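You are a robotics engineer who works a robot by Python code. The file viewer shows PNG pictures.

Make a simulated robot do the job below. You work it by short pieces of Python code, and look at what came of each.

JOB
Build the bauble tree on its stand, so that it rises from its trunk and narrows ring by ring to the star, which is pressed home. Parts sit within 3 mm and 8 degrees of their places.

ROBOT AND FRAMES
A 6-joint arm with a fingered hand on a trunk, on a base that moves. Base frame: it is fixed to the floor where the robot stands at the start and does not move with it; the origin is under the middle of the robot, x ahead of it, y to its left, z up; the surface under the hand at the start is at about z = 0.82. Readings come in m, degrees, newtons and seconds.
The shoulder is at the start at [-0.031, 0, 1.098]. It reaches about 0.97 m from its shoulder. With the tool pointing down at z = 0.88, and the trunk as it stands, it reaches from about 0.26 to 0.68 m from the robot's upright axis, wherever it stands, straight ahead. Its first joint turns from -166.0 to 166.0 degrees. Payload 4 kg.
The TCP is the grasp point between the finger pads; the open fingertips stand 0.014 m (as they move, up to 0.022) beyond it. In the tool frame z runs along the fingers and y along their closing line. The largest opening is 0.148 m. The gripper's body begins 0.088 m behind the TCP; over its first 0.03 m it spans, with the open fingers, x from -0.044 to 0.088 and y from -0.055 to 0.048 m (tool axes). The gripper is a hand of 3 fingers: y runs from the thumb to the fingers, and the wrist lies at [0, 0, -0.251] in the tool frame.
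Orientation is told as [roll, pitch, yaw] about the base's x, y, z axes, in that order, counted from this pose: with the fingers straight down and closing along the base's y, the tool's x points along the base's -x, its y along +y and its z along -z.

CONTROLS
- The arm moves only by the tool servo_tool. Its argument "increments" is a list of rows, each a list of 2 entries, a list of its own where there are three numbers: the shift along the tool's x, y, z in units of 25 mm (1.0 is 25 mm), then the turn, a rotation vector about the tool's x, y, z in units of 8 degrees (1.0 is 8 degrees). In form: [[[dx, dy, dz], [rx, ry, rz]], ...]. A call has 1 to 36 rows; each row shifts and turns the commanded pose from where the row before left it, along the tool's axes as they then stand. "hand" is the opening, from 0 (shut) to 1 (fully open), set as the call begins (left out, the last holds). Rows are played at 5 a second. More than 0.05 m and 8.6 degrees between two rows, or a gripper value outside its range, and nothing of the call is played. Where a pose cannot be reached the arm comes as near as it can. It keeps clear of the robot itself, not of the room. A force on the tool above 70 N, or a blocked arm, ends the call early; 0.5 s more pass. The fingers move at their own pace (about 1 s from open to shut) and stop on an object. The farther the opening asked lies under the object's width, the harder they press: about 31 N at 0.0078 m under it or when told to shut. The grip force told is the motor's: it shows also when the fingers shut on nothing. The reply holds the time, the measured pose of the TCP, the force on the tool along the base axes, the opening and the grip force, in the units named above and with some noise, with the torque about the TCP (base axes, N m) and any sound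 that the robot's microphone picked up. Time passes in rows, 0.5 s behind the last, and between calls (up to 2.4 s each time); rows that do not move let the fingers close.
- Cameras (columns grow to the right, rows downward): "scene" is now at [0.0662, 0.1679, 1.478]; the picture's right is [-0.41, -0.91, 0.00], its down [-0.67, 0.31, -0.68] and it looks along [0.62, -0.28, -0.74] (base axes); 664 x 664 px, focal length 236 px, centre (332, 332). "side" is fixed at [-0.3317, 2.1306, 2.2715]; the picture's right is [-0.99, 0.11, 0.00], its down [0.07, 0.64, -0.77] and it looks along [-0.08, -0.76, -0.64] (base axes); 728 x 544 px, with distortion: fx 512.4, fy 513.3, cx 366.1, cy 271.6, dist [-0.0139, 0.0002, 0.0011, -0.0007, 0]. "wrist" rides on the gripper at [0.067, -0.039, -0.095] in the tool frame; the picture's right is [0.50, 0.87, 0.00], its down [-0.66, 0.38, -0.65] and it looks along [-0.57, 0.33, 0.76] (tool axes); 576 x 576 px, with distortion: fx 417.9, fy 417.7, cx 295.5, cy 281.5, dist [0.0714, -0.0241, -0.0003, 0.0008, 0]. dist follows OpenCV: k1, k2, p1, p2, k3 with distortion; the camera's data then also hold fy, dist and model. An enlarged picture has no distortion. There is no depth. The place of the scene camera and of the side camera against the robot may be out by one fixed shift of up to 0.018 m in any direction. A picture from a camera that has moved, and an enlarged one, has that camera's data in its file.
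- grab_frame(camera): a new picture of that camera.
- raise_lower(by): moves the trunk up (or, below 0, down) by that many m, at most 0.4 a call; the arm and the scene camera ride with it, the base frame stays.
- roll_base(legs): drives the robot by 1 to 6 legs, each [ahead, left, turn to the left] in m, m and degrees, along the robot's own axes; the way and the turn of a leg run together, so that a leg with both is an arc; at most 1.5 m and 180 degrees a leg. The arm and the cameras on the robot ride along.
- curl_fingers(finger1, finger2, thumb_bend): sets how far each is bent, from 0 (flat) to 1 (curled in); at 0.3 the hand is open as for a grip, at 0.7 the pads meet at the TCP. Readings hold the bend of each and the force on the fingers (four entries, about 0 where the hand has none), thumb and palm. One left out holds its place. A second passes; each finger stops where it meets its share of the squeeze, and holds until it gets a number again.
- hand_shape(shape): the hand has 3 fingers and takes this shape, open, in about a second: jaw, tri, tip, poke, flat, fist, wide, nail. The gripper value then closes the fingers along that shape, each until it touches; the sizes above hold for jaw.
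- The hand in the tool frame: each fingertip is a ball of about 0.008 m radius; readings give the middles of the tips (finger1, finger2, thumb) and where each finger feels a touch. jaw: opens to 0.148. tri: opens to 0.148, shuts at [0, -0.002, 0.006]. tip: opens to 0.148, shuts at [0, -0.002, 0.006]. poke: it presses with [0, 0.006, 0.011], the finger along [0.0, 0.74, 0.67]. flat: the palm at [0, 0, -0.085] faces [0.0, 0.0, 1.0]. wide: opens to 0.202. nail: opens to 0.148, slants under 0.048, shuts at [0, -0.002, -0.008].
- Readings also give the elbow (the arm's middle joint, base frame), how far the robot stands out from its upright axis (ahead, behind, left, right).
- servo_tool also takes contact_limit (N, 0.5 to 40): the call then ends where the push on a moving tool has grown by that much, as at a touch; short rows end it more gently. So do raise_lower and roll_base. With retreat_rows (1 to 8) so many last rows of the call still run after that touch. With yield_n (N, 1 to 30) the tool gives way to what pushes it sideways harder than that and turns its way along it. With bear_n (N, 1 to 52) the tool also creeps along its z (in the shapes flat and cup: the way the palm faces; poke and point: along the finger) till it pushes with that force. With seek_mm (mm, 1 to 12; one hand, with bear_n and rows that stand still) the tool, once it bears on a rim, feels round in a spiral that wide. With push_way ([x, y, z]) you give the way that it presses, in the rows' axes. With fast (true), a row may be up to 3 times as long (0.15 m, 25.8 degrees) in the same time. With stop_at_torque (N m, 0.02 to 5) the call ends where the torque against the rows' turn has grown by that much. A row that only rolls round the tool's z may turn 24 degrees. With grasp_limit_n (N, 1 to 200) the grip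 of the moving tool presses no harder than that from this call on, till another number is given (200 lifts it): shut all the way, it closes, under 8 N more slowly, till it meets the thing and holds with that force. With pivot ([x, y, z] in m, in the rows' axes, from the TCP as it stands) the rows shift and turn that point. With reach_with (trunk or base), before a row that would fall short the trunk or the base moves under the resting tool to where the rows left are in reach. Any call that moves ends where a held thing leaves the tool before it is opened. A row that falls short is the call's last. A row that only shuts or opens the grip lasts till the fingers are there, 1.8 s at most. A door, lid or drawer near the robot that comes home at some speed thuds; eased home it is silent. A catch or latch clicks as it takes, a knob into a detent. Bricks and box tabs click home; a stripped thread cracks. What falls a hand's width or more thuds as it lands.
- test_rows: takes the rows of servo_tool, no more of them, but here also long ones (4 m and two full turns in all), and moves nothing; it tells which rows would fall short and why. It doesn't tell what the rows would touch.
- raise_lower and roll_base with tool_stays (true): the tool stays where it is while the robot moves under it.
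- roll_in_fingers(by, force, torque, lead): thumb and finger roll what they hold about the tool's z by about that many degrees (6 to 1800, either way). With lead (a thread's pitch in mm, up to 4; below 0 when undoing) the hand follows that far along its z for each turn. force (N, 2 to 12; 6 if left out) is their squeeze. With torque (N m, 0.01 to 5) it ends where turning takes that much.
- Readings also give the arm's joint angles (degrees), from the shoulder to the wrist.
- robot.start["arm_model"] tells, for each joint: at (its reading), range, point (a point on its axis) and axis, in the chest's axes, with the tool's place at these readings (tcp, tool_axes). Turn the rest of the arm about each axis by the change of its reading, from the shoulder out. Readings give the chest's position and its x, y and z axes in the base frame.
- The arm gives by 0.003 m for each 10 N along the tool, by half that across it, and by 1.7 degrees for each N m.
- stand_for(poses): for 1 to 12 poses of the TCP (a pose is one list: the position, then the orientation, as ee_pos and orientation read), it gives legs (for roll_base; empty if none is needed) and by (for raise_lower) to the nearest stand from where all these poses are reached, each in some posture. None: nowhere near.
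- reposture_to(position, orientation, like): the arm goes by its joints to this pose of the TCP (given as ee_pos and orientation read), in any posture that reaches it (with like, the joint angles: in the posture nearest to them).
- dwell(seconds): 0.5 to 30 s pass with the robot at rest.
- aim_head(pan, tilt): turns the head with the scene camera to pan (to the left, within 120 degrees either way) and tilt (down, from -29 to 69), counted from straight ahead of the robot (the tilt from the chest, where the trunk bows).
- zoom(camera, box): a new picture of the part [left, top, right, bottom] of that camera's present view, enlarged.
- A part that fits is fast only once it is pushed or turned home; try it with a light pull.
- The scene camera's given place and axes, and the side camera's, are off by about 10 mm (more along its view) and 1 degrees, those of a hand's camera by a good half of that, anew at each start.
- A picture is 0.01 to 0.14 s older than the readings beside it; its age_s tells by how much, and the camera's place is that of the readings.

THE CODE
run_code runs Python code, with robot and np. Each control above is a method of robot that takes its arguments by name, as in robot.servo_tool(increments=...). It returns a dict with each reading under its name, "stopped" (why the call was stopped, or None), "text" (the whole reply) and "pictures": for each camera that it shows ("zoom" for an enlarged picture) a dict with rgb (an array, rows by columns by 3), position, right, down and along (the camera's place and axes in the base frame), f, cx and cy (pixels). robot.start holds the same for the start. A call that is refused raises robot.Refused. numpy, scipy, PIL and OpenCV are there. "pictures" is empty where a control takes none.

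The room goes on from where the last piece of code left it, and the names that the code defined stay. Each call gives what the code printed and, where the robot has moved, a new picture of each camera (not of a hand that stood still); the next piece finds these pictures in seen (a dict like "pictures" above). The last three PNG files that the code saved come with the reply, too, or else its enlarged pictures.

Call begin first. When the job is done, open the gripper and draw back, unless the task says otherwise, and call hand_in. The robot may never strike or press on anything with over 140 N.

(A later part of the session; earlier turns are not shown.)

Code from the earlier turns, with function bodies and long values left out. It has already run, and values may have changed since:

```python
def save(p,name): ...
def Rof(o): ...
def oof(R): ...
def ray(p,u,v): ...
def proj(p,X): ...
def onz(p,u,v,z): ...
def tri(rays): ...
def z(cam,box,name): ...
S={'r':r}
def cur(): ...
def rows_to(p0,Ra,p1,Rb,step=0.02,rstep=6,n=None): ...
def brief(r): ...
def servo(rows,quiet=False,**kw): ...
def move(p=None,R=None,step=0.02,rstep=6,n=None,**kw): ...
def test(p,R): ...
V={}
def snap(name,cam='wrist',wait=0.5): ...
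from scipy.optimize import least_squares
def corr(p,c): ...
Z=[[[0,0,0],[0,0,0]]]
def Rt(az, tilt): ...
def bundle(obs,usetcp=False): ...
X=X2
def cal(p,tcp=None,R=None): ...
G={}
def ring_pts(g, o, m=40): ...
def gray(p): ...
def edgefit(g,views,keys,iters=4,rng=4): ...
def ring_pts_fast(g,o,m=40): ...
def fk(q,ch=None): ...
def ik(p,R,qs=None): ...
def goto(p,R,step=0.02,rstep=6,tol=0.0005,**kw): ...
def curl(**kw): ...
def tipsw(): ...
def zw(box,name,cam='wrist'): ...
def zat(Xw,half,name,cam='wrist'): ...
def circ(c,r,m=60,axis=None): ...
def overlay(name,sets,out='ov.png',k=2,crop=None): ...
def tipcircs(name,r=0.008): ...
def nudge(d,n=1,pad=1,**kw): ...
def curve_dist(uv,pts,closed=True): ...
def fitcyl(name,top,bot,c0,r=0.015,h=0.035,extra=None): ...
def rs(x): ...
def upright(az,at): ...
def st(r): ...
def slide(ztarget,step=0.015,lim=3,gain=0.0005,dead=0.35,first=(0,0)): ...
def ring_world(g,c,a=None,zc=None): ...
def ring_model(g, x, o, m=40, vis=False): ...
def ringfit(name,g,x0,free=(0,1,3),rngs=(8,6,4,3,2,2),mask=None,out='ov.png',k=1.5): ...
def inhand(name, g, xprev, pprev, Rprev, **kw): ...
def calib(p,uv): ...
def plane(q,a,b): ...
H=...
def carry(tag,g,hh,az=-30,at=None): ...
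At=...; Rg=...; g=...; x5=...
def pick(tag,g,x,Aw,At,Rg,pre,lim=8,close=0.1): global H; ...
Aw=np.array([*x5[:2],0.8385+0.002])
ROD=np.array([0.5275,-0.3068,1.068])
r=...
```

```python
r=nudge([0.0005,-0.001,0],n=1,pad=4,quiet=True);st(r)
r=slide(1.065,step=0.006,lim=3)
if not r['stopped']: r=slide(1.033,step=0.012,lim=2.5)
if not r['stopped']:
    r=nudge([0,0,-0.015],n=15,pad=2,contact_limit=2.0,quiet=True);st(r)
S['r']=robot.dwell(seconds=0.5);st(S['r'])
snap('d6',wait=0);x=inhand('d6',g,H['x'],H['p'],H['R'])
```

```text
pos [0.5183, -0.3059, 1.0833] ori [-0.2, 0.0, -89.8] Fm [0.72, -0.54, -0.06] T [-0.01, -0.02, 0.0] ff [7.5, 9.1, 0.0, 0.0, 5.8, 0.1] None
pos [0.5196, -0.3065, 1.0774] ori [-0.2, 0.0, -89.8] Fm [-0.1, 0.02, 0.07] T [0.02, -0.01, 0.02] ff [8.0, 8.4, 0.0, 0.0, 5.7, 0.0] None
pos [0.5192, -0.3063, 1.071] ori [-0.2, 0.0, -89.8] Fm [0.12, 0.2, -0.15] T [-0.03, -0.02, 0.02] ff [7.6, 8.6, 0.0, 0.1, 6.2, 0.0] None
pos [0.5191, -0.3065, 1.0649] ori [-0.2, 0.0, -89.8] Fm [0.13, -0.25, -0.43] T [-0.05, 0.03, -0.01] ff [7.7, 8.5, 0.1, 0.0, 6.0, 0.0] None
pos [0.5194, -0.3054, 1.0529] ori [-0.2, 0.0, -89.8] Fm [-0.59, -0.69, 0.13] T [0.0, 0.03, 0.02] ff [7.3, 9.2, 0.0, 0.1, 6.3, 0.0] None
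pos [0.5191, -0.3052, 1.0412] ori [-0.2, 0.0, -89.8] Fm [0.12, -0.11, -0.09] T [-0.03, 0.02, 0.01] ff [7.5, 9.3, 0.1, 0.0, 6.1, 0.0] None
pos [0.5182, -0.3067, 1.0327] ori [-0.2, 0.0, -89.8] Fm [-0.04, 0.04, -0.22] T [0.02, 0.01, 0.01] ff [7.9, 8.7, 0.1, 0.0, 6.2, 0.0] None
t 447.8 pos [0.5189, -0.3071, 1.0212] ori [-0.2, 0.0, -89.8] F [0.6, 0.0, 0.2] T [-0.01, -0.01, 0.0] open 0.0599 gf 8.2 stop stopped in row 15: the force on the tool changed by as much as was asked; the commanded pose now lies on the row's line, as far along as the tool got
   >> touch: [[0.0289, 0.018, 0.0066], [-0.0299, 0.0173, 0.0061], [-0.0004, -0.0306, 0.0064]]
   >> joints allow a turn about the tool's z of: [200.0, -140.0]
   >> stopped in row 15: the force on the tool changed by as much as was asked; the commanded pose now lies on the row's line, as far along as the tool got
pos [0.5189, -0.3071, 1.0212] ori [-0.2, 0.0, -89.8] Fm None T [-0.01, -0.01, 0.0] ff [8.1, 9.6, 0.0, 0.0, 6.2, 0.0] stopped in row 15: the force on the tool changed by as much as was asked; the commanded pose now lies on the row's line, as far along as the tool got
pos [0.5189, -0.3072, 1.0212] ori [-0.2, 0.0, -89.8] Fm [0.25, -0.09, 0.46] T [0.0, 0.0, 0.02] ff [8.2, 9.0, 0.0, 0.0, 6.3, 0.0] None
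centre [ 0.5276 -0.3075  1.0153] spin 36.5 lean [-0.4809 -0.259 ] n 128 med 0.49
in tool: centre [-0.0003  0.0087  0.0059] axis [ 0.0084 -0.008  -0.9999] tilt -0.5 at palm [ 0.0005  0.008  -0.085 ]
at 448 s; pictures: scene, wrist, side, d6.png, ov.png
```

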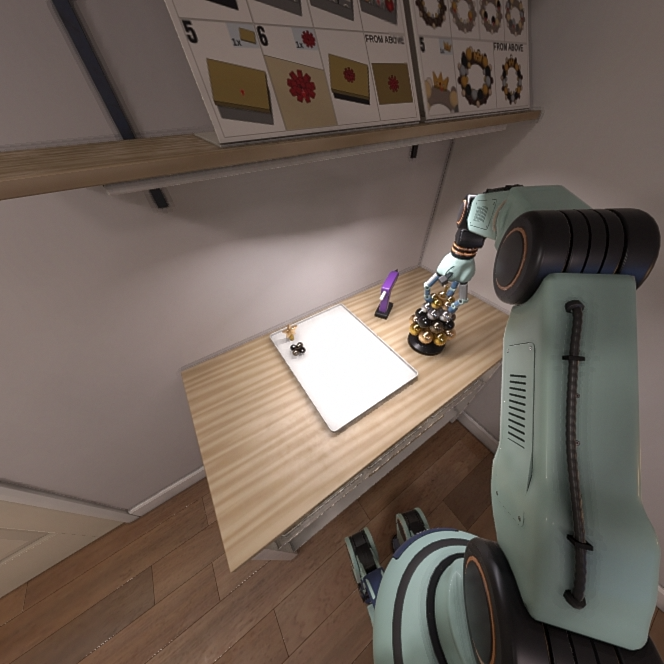

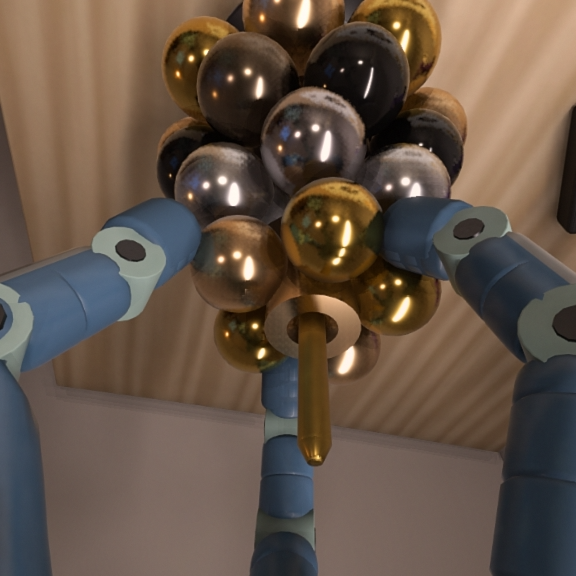

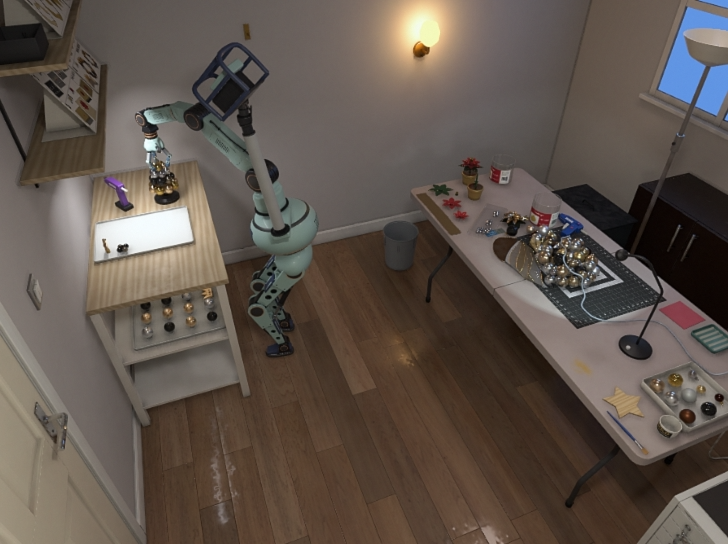

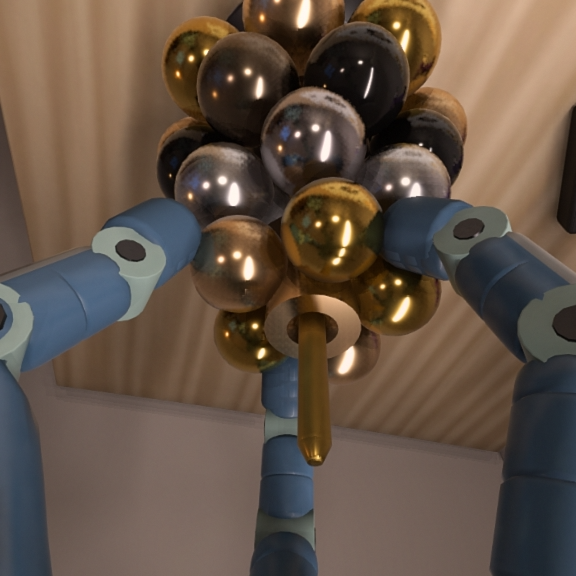

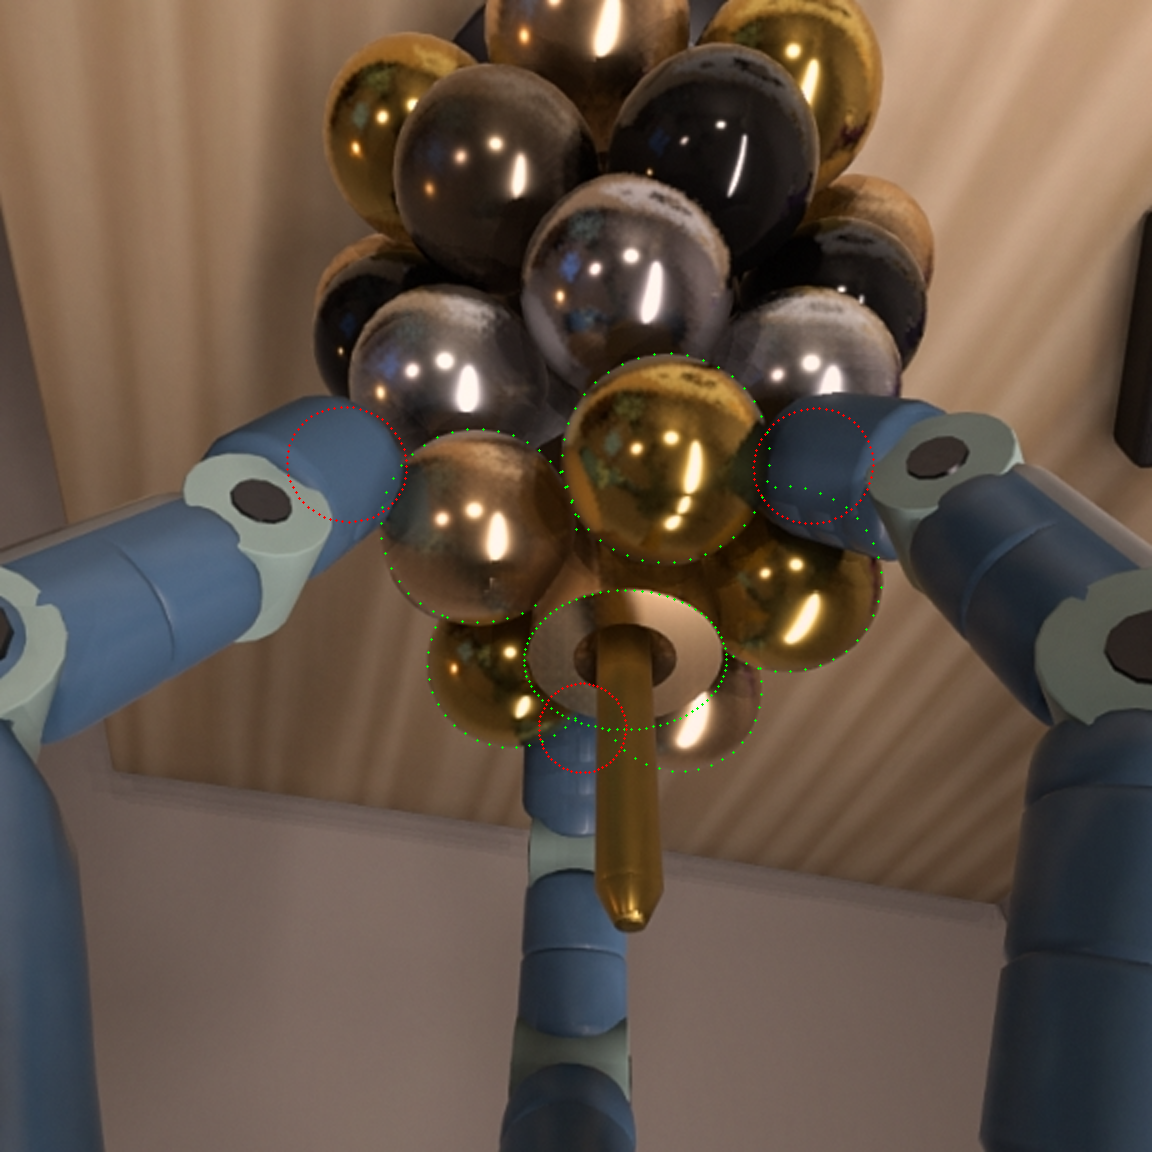

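```python
r=servo(Z*4,hand=0.56,quiet=True);st(r)
r=nudge([0,0,0.026],n=7,contact_limit=3,quiet=True);st(r)
if not r['stopped']:
    r=nudge([0,0,0.06],n=5,quiet=True);st(r)
    r=move([0.45,-0.17,1.09],Rt(0,0),quiet=True);snap('d7')
    g=G['r4'];az=7;Rg=Rt(az,0)
    move([0.48,0.05,1.0],Rg,hand=0.5,quiet=True)
    move([0.60,0.13,0.94],Rt(40,10),quiet=True);snap('e0');zat([0.695,0.165,0.86],70,'e0z')
    At=np.array([-0.001,-0.0057,0.006]);Aw=np.array([*X['r4'][:2],0.8355+0.002])
    goto(Aw+[0,0,0.055]-Rg@At,Rg,step=0.012)
    snap('e1');x4=ringfit('e1',g,[*X['r4'][:2],0.835,g['a'],0,0]);x4=ringfit('e1',g,x4,free=range(4));print(S['r']['fingertips'],S['r']['joint angles'])
```

```text
pos [0.519, -0.3071, 1.021] ori [-0.2, 0.0, -89.8] Fm [-0.03, -0.19, 0.42] T [0.02, 0.0, 0.01] ff [0.0, 0.1, 0.0, 0.0, 0.1, 0.0] None
pos [0.5173, -0.3071, 1.0475] ori [-0.2, 0.0, -89.8] Fm None T [0.02, 0.03, -0.01] ff [0.0, 0.0, 0.0, 0.0, 0.0, 0.1] None
pos [0.5206, -0.3077, 1.1068] ori [-0.2, 0.0, -89.8] Fm None T [0.01, 0.0, -0.02] ff [0.1, 0.0, 0.0, 0.0, 0.0, 0.0] None
t 464.4 pos [0.6406, 0.1503, 0.8987] ori [0.2, 0.0, -83.0] F [-0.3, 0.3, -0.5] T [-0.02, 0.01, -0.05] open 0.0744 gf 0.1 stop None
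   >> joints allow a turn about the tool's z of: [160.0, -170.0]
centre [0.6328 0.1454 0.835 ] spin 52.3 lean [0. 0.] n 141 med 0.8
centre [0.6321 0.1464 0.8372] spin 52.6 lean [0. 0.] n 145 med 0.5
[[0.0393, 0.023, 0.0057], [-0.0389, 0.0227, 0.0051], [0.0005, -0.0442, 0.0049]] [-12.9, 54.0, 0.0, 48.0, -2.1, 69.0, 6.4]
at 465 s; pictures: scene, wrist, side, e0z.png, e1.png, ov.png
```

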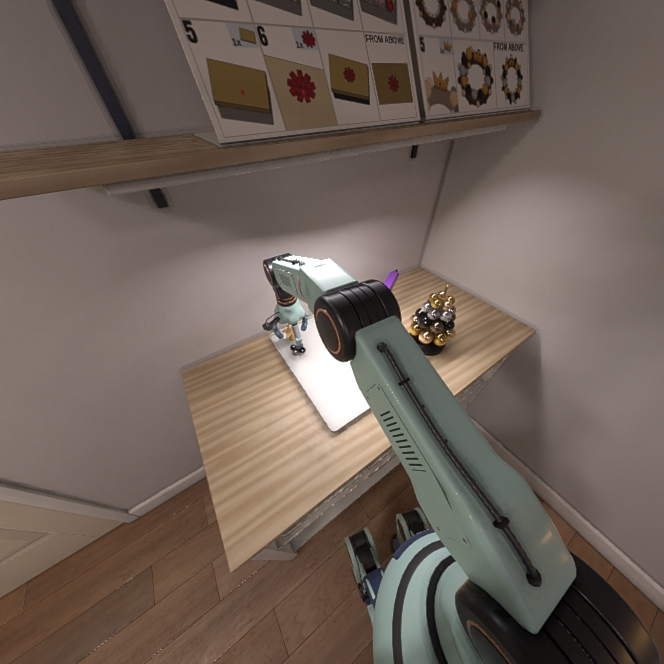

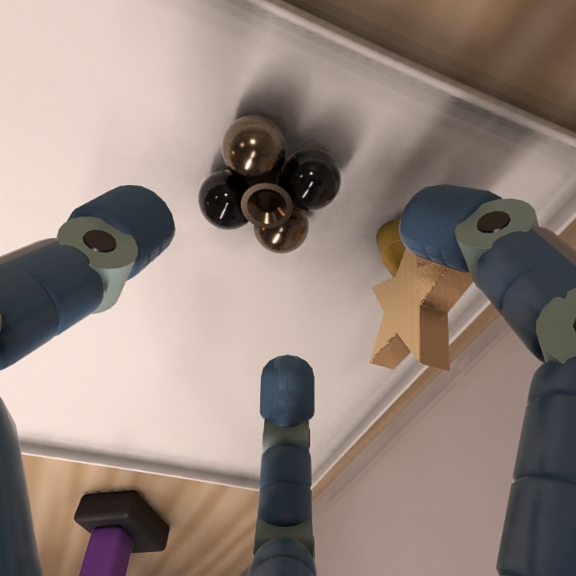

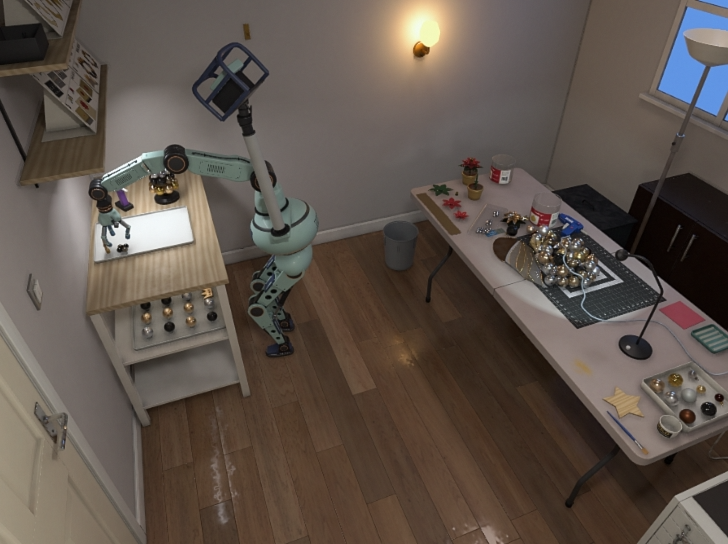

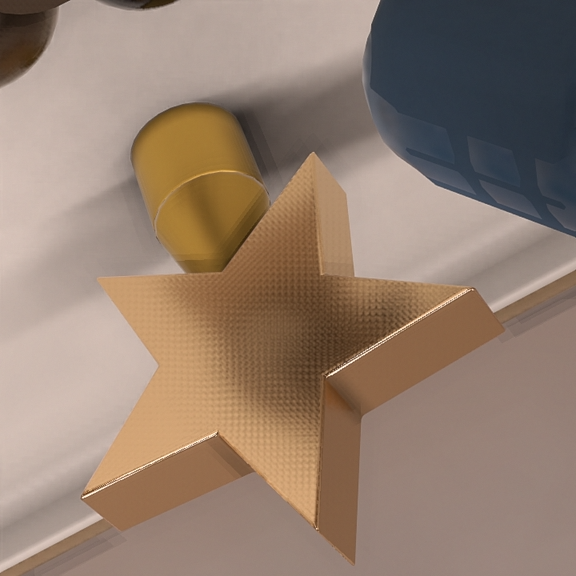

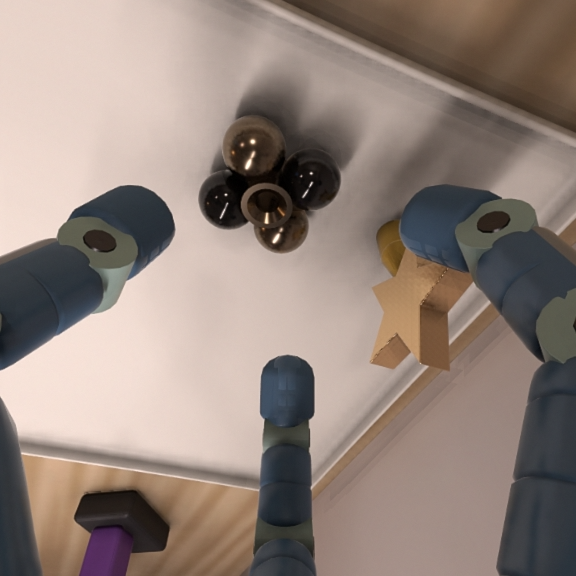

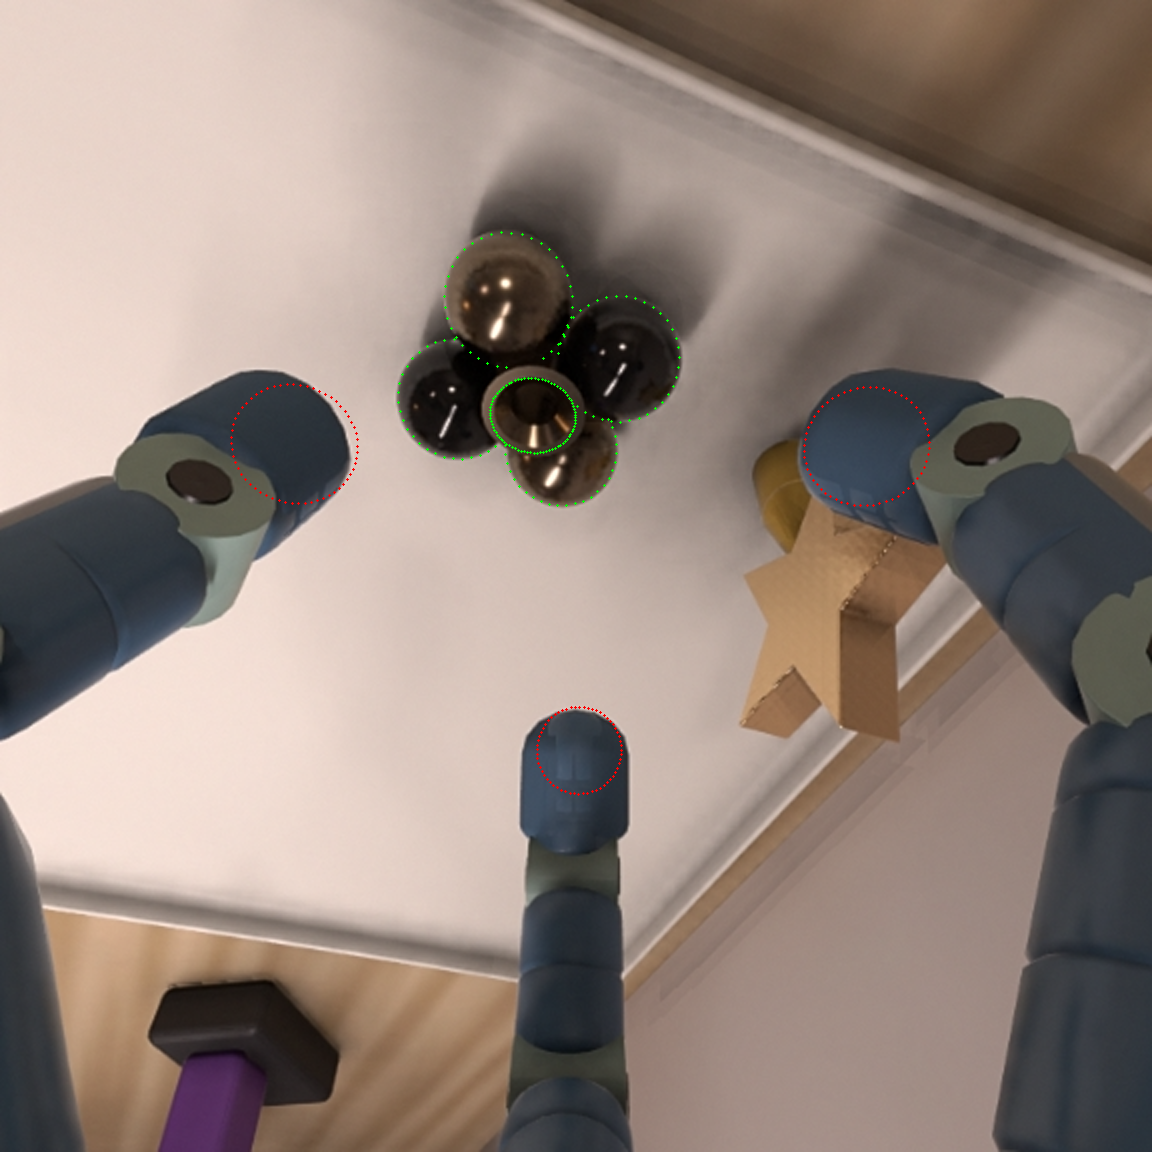

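```python
def star_pts(x,Rl=None):
    # x: centre xyz, azimuth of normal (pointing away from robot), R, r, thickness; returns front(10), back(10); index 0 = top, going towards +left
    n=np.array([np.cos(x[3]),np.sin(x[3]),0]);l=np.array([-n[1],n[0],0]);a=np.arange(10)*np.pi/5;rr=np.where(np.arange(10)%2==0,x[4],x[5])
    Pp=np.outer(rr*np.sin(a),l)+np.outer(rr*np.cos(a),[0,0,1.]);Pp=np.r_[Pp-n*x[6]/2,Pp+n*x[6]/2]
    if Rl is not None: Pp=Pp@Rl.T
    return x[:3]+Pp
so={'e0z':{0:(317,528),1:(326,377),2:(474,289),3:(323,274),4:(314,152),5:(221,272),6:(97,278),7:(159,366),8:(81,496),9:(218,433),10:(356,567),12:(505,331),14:(346,193),18:(124,530),11:(361,414)},
'e1':{6:(372,287.5),8:(370,362),0:(419,364),7:(383,312),9:(396,333),1:(420,305),10:(449.5,370),18:(393,369)},
'v5':{0:(390,385),2:(423,346),8:(344,368),4:(397,315)}}
def rs(x):
    out=[]
    for i,(v,o) in enumerate(so.items()):
        w=0.3 if v=='e0z' else 1;uv=proj(cal(V[v]),star_pts(x)+x[7+3*i:10+3*i])
        out+=[w*(uv[k]-p) for k,p in o.items()]
    return np.r_[np.concatenate(out),x[7:]/0.0015*0.7]
s=least_squares(rs,np.r_[0.695,0.165,0.868,0.2,0.035,0.016,0.012,np.zeros(9)],x_scale=np.r_[.001,.001,.001,.03,[.001]*12]);ST=s.x[:7];print(ST,np.degrees(ST[3]),np.sqrt(np.mean(s.fun**2)),s.x[7:])
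q=cal(V['e0z']);c=ST[:3]+s.x[7:10]
def rs2(y): return curve_dist(proj(q,circ([*c[:2],y[0]],y[1],120)),[(131,158),(140,127),(165,108),(195,101),(222,106),(236,120)])+curve_dist(proj(q,circ([*c[:2],y[2]],y[1],120)),[(154,230),(162,200),(190,177),(225,171),(255,180),(270,202)])
s2=least_squares(rs2,[0.824,0.008,0.84],x_scale=.001);print(s2.x,s2.fun,'centre z',c[2])
SP=star_pts(np.r_[c,ST[3:]]);overlay('e0z',[SP,circ([*c[:2],s2.x[0]],s2.x[1],90),circ([*c[:2],s2.x[2]],s2.x[1],90)],k=1)
tcp=np.array([*x4[:2],0.8375])-Rg@At;print('tcp',tcp)
for f in [(0.866,0.5),(-0.866,0.5)]:
    pts=[tcp+Rg@[f[0]*r_,f[1]*r_,z_] for r_,z_ in [(0.045,0.006),(0.055,-0.01),(0.066,-0.03),(0.05,-0.06)]]
    print([round(float(np.linalg.norm((SP-p)[:,:2],axis=1).min()),3) for p in pts])
```

```text
[0.6997 0.1576 0.8686 0.2823 0.0321 0.0142 0.0115] 16.175258432595395 0.7072584648948573 [ 0.001   0.0005 -0.002  -0.0005 -0.0017 -0.0004 -0.0006  0.0013  0.0023]
[0.8192 0.009  0.8357] [-0.7156  0.3331  0.1862 -0.3167 -0.0012 -0.6704  0.4439  0.7221  1.4329
 -0.7668 -1.6088  1.2457] centre z 0.866622932547438
tcp [0.6377 0.1481 0.8435]
[0.032, 0.03, 0.033, 0.031]
[0.042, 0.04, 0.041, 0.041]
at 465 s; pictures: ov.png
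```

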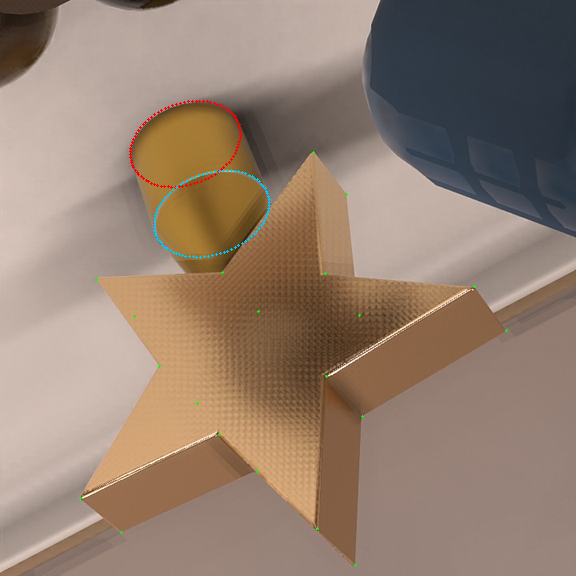

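```python
Aw=np.array([*x4[:2],0.8372+0.0025])
r=goto(Aw+[0,0,0.04]-Rg@At,Rg,step=0.008)
x=pick('e',g,x4,Aw,At,Rg,0.43,lim=7,close=0.05)
```

```text
t 467.2 pos [0.6373, 0.147, 0.8861] ori [-0.4, -0.2, -82.6] F [-0.9, -0.2, 0.1] T [-0.01, -0.01, -0.01] open 0.0744 gf 0.2 stop None
   >> joints allow a turn about the tool's z of: [160.0, -170.0]
pos [0.6367, 0.1482, 0.8464] ori [0.3, 0.0, -82.9] Fm None T [-0.01, -0.01, 0.01] ff [0.0, 0.0, 0.1, 0.0, 0.0, 0.0] None
centre [0.632  0.146  0.8361] spin 52.1 lean [0. 0.] n 123 med 0.68
centre in tool [-0.0018 -0.0052  0.0103]
pos [0.6378, 0.1468, 0.8428] ori [0.3, 0.0, -82.9] Fm None T [0.0, 0.04, -0.01] ff [0.0, 0.0, 0.0, 0.0, 0.0, 0.0] None
pos [0.6379, 0.1468, 0.8431] ori [0.4, 0.0, -82.9] Fm [0.24, 0.12, 0.15] T [0.01, 0.02, 0.01] ff [6.6, 6.7, 0.0, 0.1, 5.1, 0.0] None
[[0.0275, 0.0164, 0.006], [-0.0283, 0.016, 0.0057], [0.0005, -0.0303, 0.0056]] [[0.0227, 0.0129, 0.0062], [-0.0235, 0.0125, 0.0062], [0.0001, -0.0261, 0.0055]] 6.7
centre [0.6324 0.1447 0.8371] spin 50.5 lean [0. 0.] n 110 med 0.6
pos [0.6385, 0.1483, 0.8528] ori [0.4, 0.0, -82.9] Fm [0.13, 0.34, -0.12] T [0.01, 0.03, 0.0] ff [7.0, 6.5, 0.0, 0.0, 4.4, 0.0] None
[[0.0277, 0.0162, 0.0063], [-0.0285, 0.0169, 0.006], [-0.0001, -0.0296, 0.005]] [[0.0234, 0.0133, 0.0065], [-0.0237, 0.0139, 0.0059], [0.0001, -0.0254, 0.0053]]
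centre [0.6338 0.1458 0.8464] spin 52.7 lean [-0.9768 -7.575 ] n 113 med 0.5
in tool: centre [-0.0019 -0.0049  0.0063] axis [ 0.0332 -0.1218 -0.992 ] tilt -7.0 at palm [ 0.0012 -0.0161 -0.085 ]
at 476 s; pictures: scene, wrist, side, e3.png, e4.png, ov.png
```

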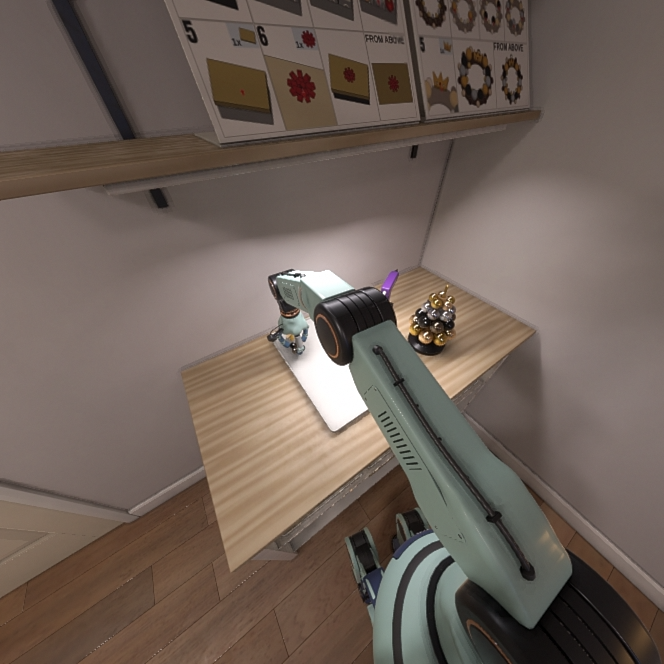

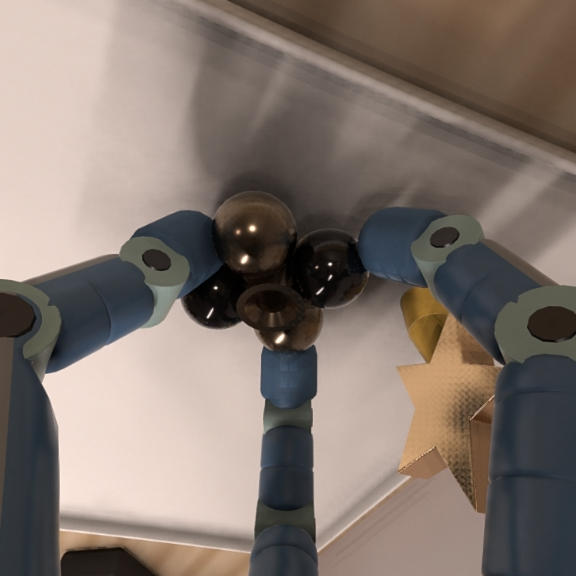

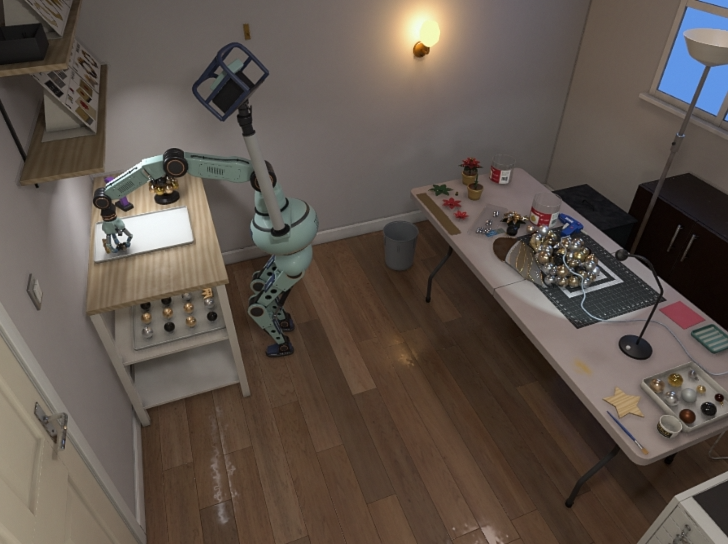

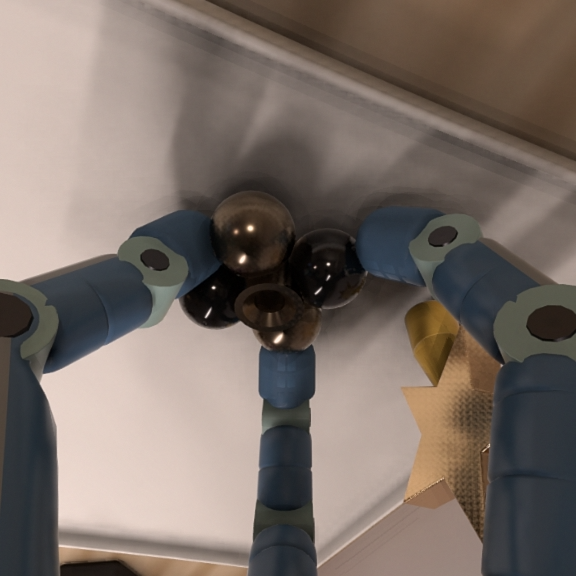

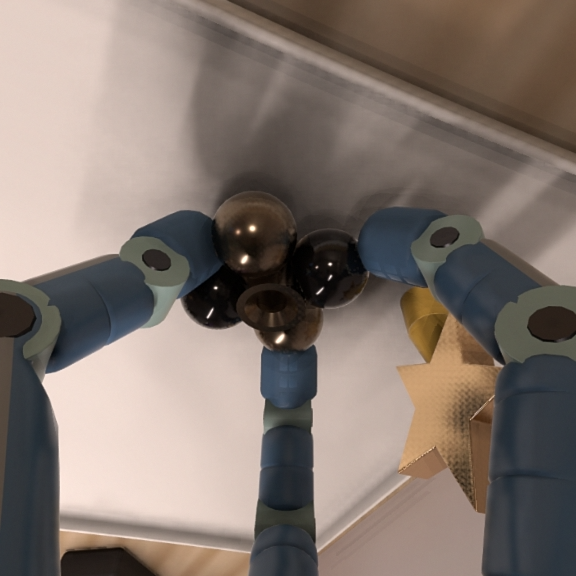

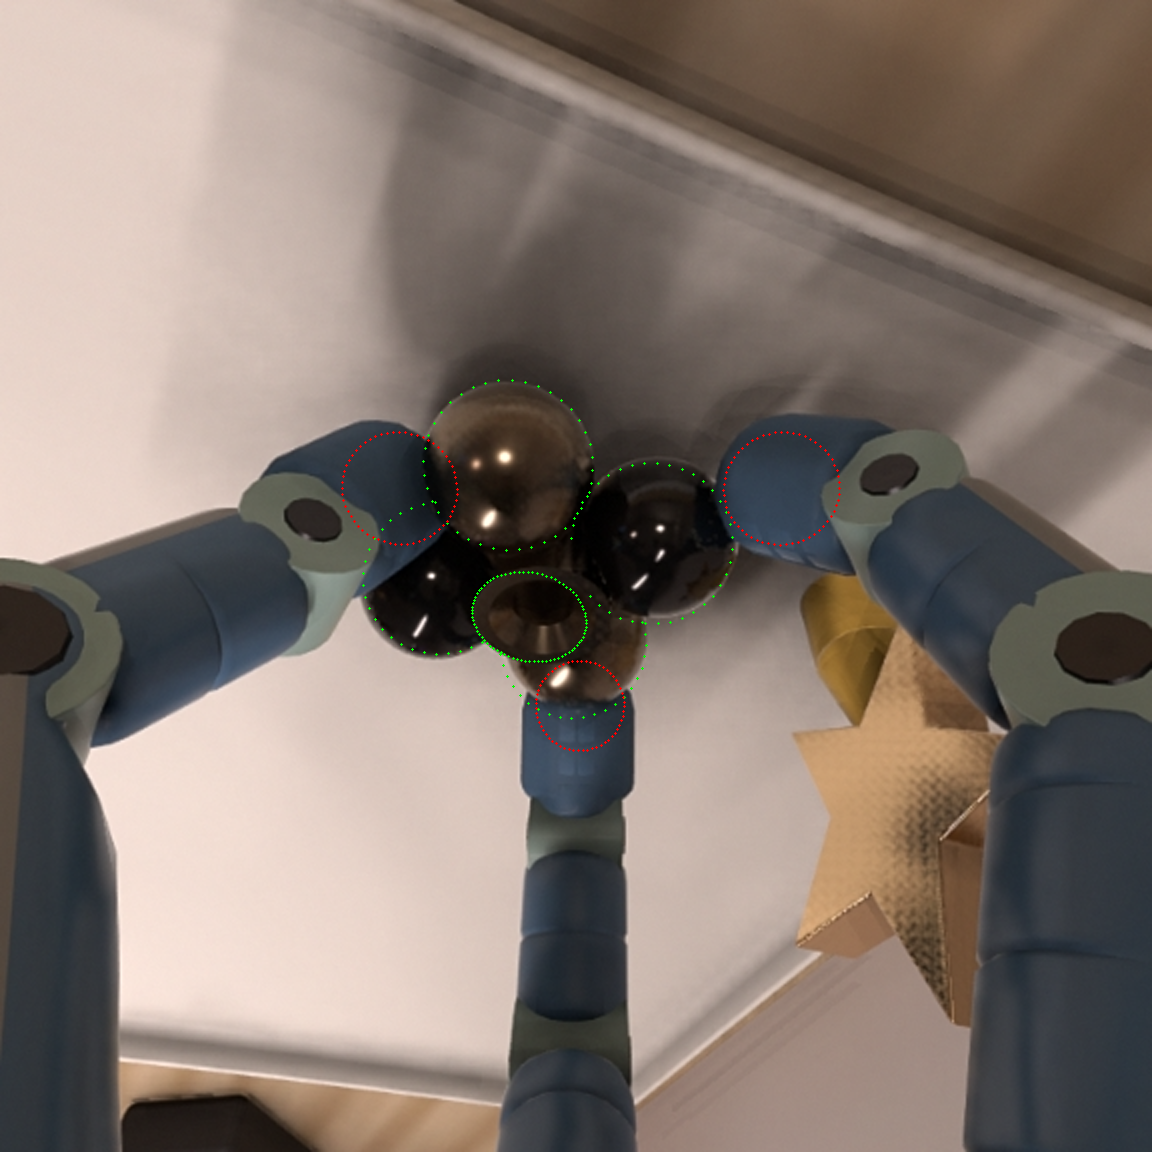

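```python
g['rh']=0.0098;g['top']=g['zc']+0.0133
xx=H['x'].copy();xx[4:]=0;xx[:3]=H['p']+H['R']@[-0.0012,-0.005,0.0065]
x=inhand('e4',g,xx,H['p'],H['R'],rngs=(3,2,2,1.5))
zw([170,170,390,390],'e4z')
x=ringfit('e4z',g,H['x'],free=range(6),rngs=(5,4,3,3))
```

```text
centre [0.6339 0.1463 0.846 ] spin 52.2 lean [-0.6779 -0.084 ] n 140 med 0.41
in tool: centre [-0.0014 -0.0048  0.0067] axis [ 0.0119  0.007  -0.9999] tilt 0.4 at palm [-0.0003 -0.0041 -0.085 ]
centre [0.6337 0.1468 0.8465] spin 52.8 lean [0.0458 0.6009] n 146 med 0.51
at 476 s; pictures: e4z.png, ov.png
```

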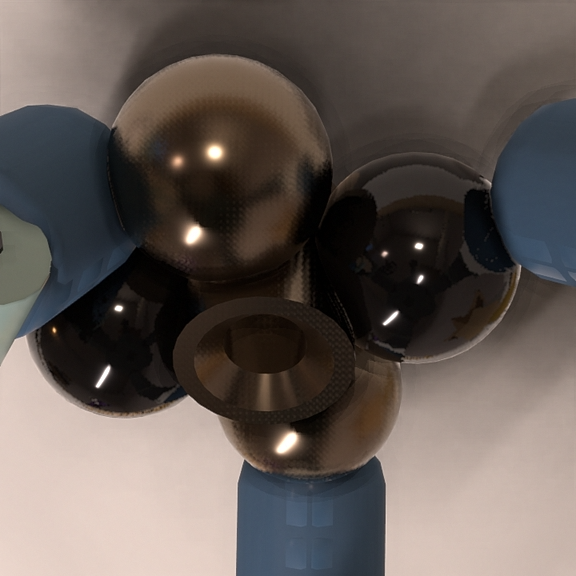

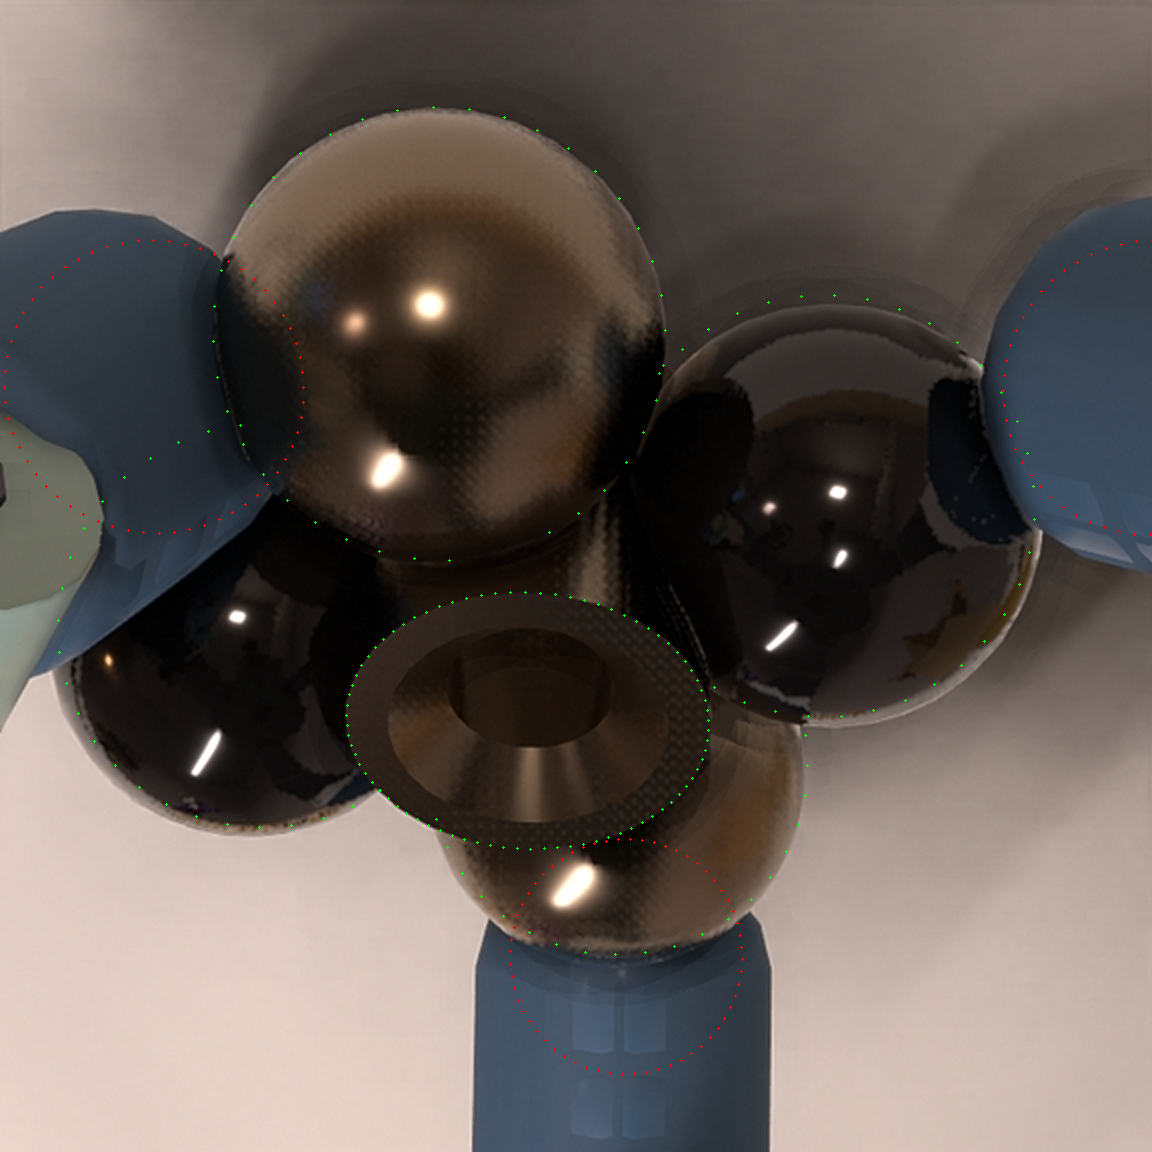

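```python
ROD=np.array([0.5278,-0.3072,1.068])
carry('e5',g,0.013,az=0,at=np.array([0,0,-1.]))
overlay('e5',[np.array([[*ROD[:2],zz] for zz in np.linspace(1.031,1.068,20)]),circ([*ROD[:2],1.031],.0145)],out='ov2.png',k=3,crop=(130,80,450,400))
```

```text
pos [0.6201, 0.1276, 0.935] ori [-0.2, -0.1, -83.0] Fm None T [0.03, 0.0, 0.0] ff [6.9, 6.9, 0.0, 0.1, 4.2, 0.1] None
pos [0.4477, -0.1609, 1.123] ori [0.2, 0.3, -90.1] Fm None T [-0.03, 0.02, 0.01] ff [6.9, 6.8, 0.0, 0.0, 4.3, 0.0] None
t 487.4 pos [0.5323, -0.3054, 1.1087] ori [0.1, 0.1, -90.0] F [-0.5, -0.1, -0.2] T [-0.03, 0.01, -0.02] open 0.0467 gf 6.5 stop None
   >> touch: [[0.0235, 0.0139, 0.0049], [-0.0226, 0.0142, 0.0059], [-0.0005, -0.0255, 0.0066]]
   >> joints allow a turn about the tool's z of: [200.0, -140.0]
centre [ 0.5269 -0.3062  1.1028] spin 44.1 lean [-1.0766  0.2462] n 145 med 0.57
in tool: centre [-0.0009 -0.0054  0.0059] axis [ 0.0205  0.006  -0.9998] tilt 0.3 at palm [ 0.001  -0.0049 -0.085 ]
bottom [ 0.5269 -0.3062  1.0898] [30.7, 37.9, 0.0, 46.3, 4.7, 88.2, -30.5] [6.9, 6.9, 0.1, 0.0, 4.5, 0.0]
at 488 s; pictures: scene, wrist, side, e5.png, ov.png, ov2.png
```

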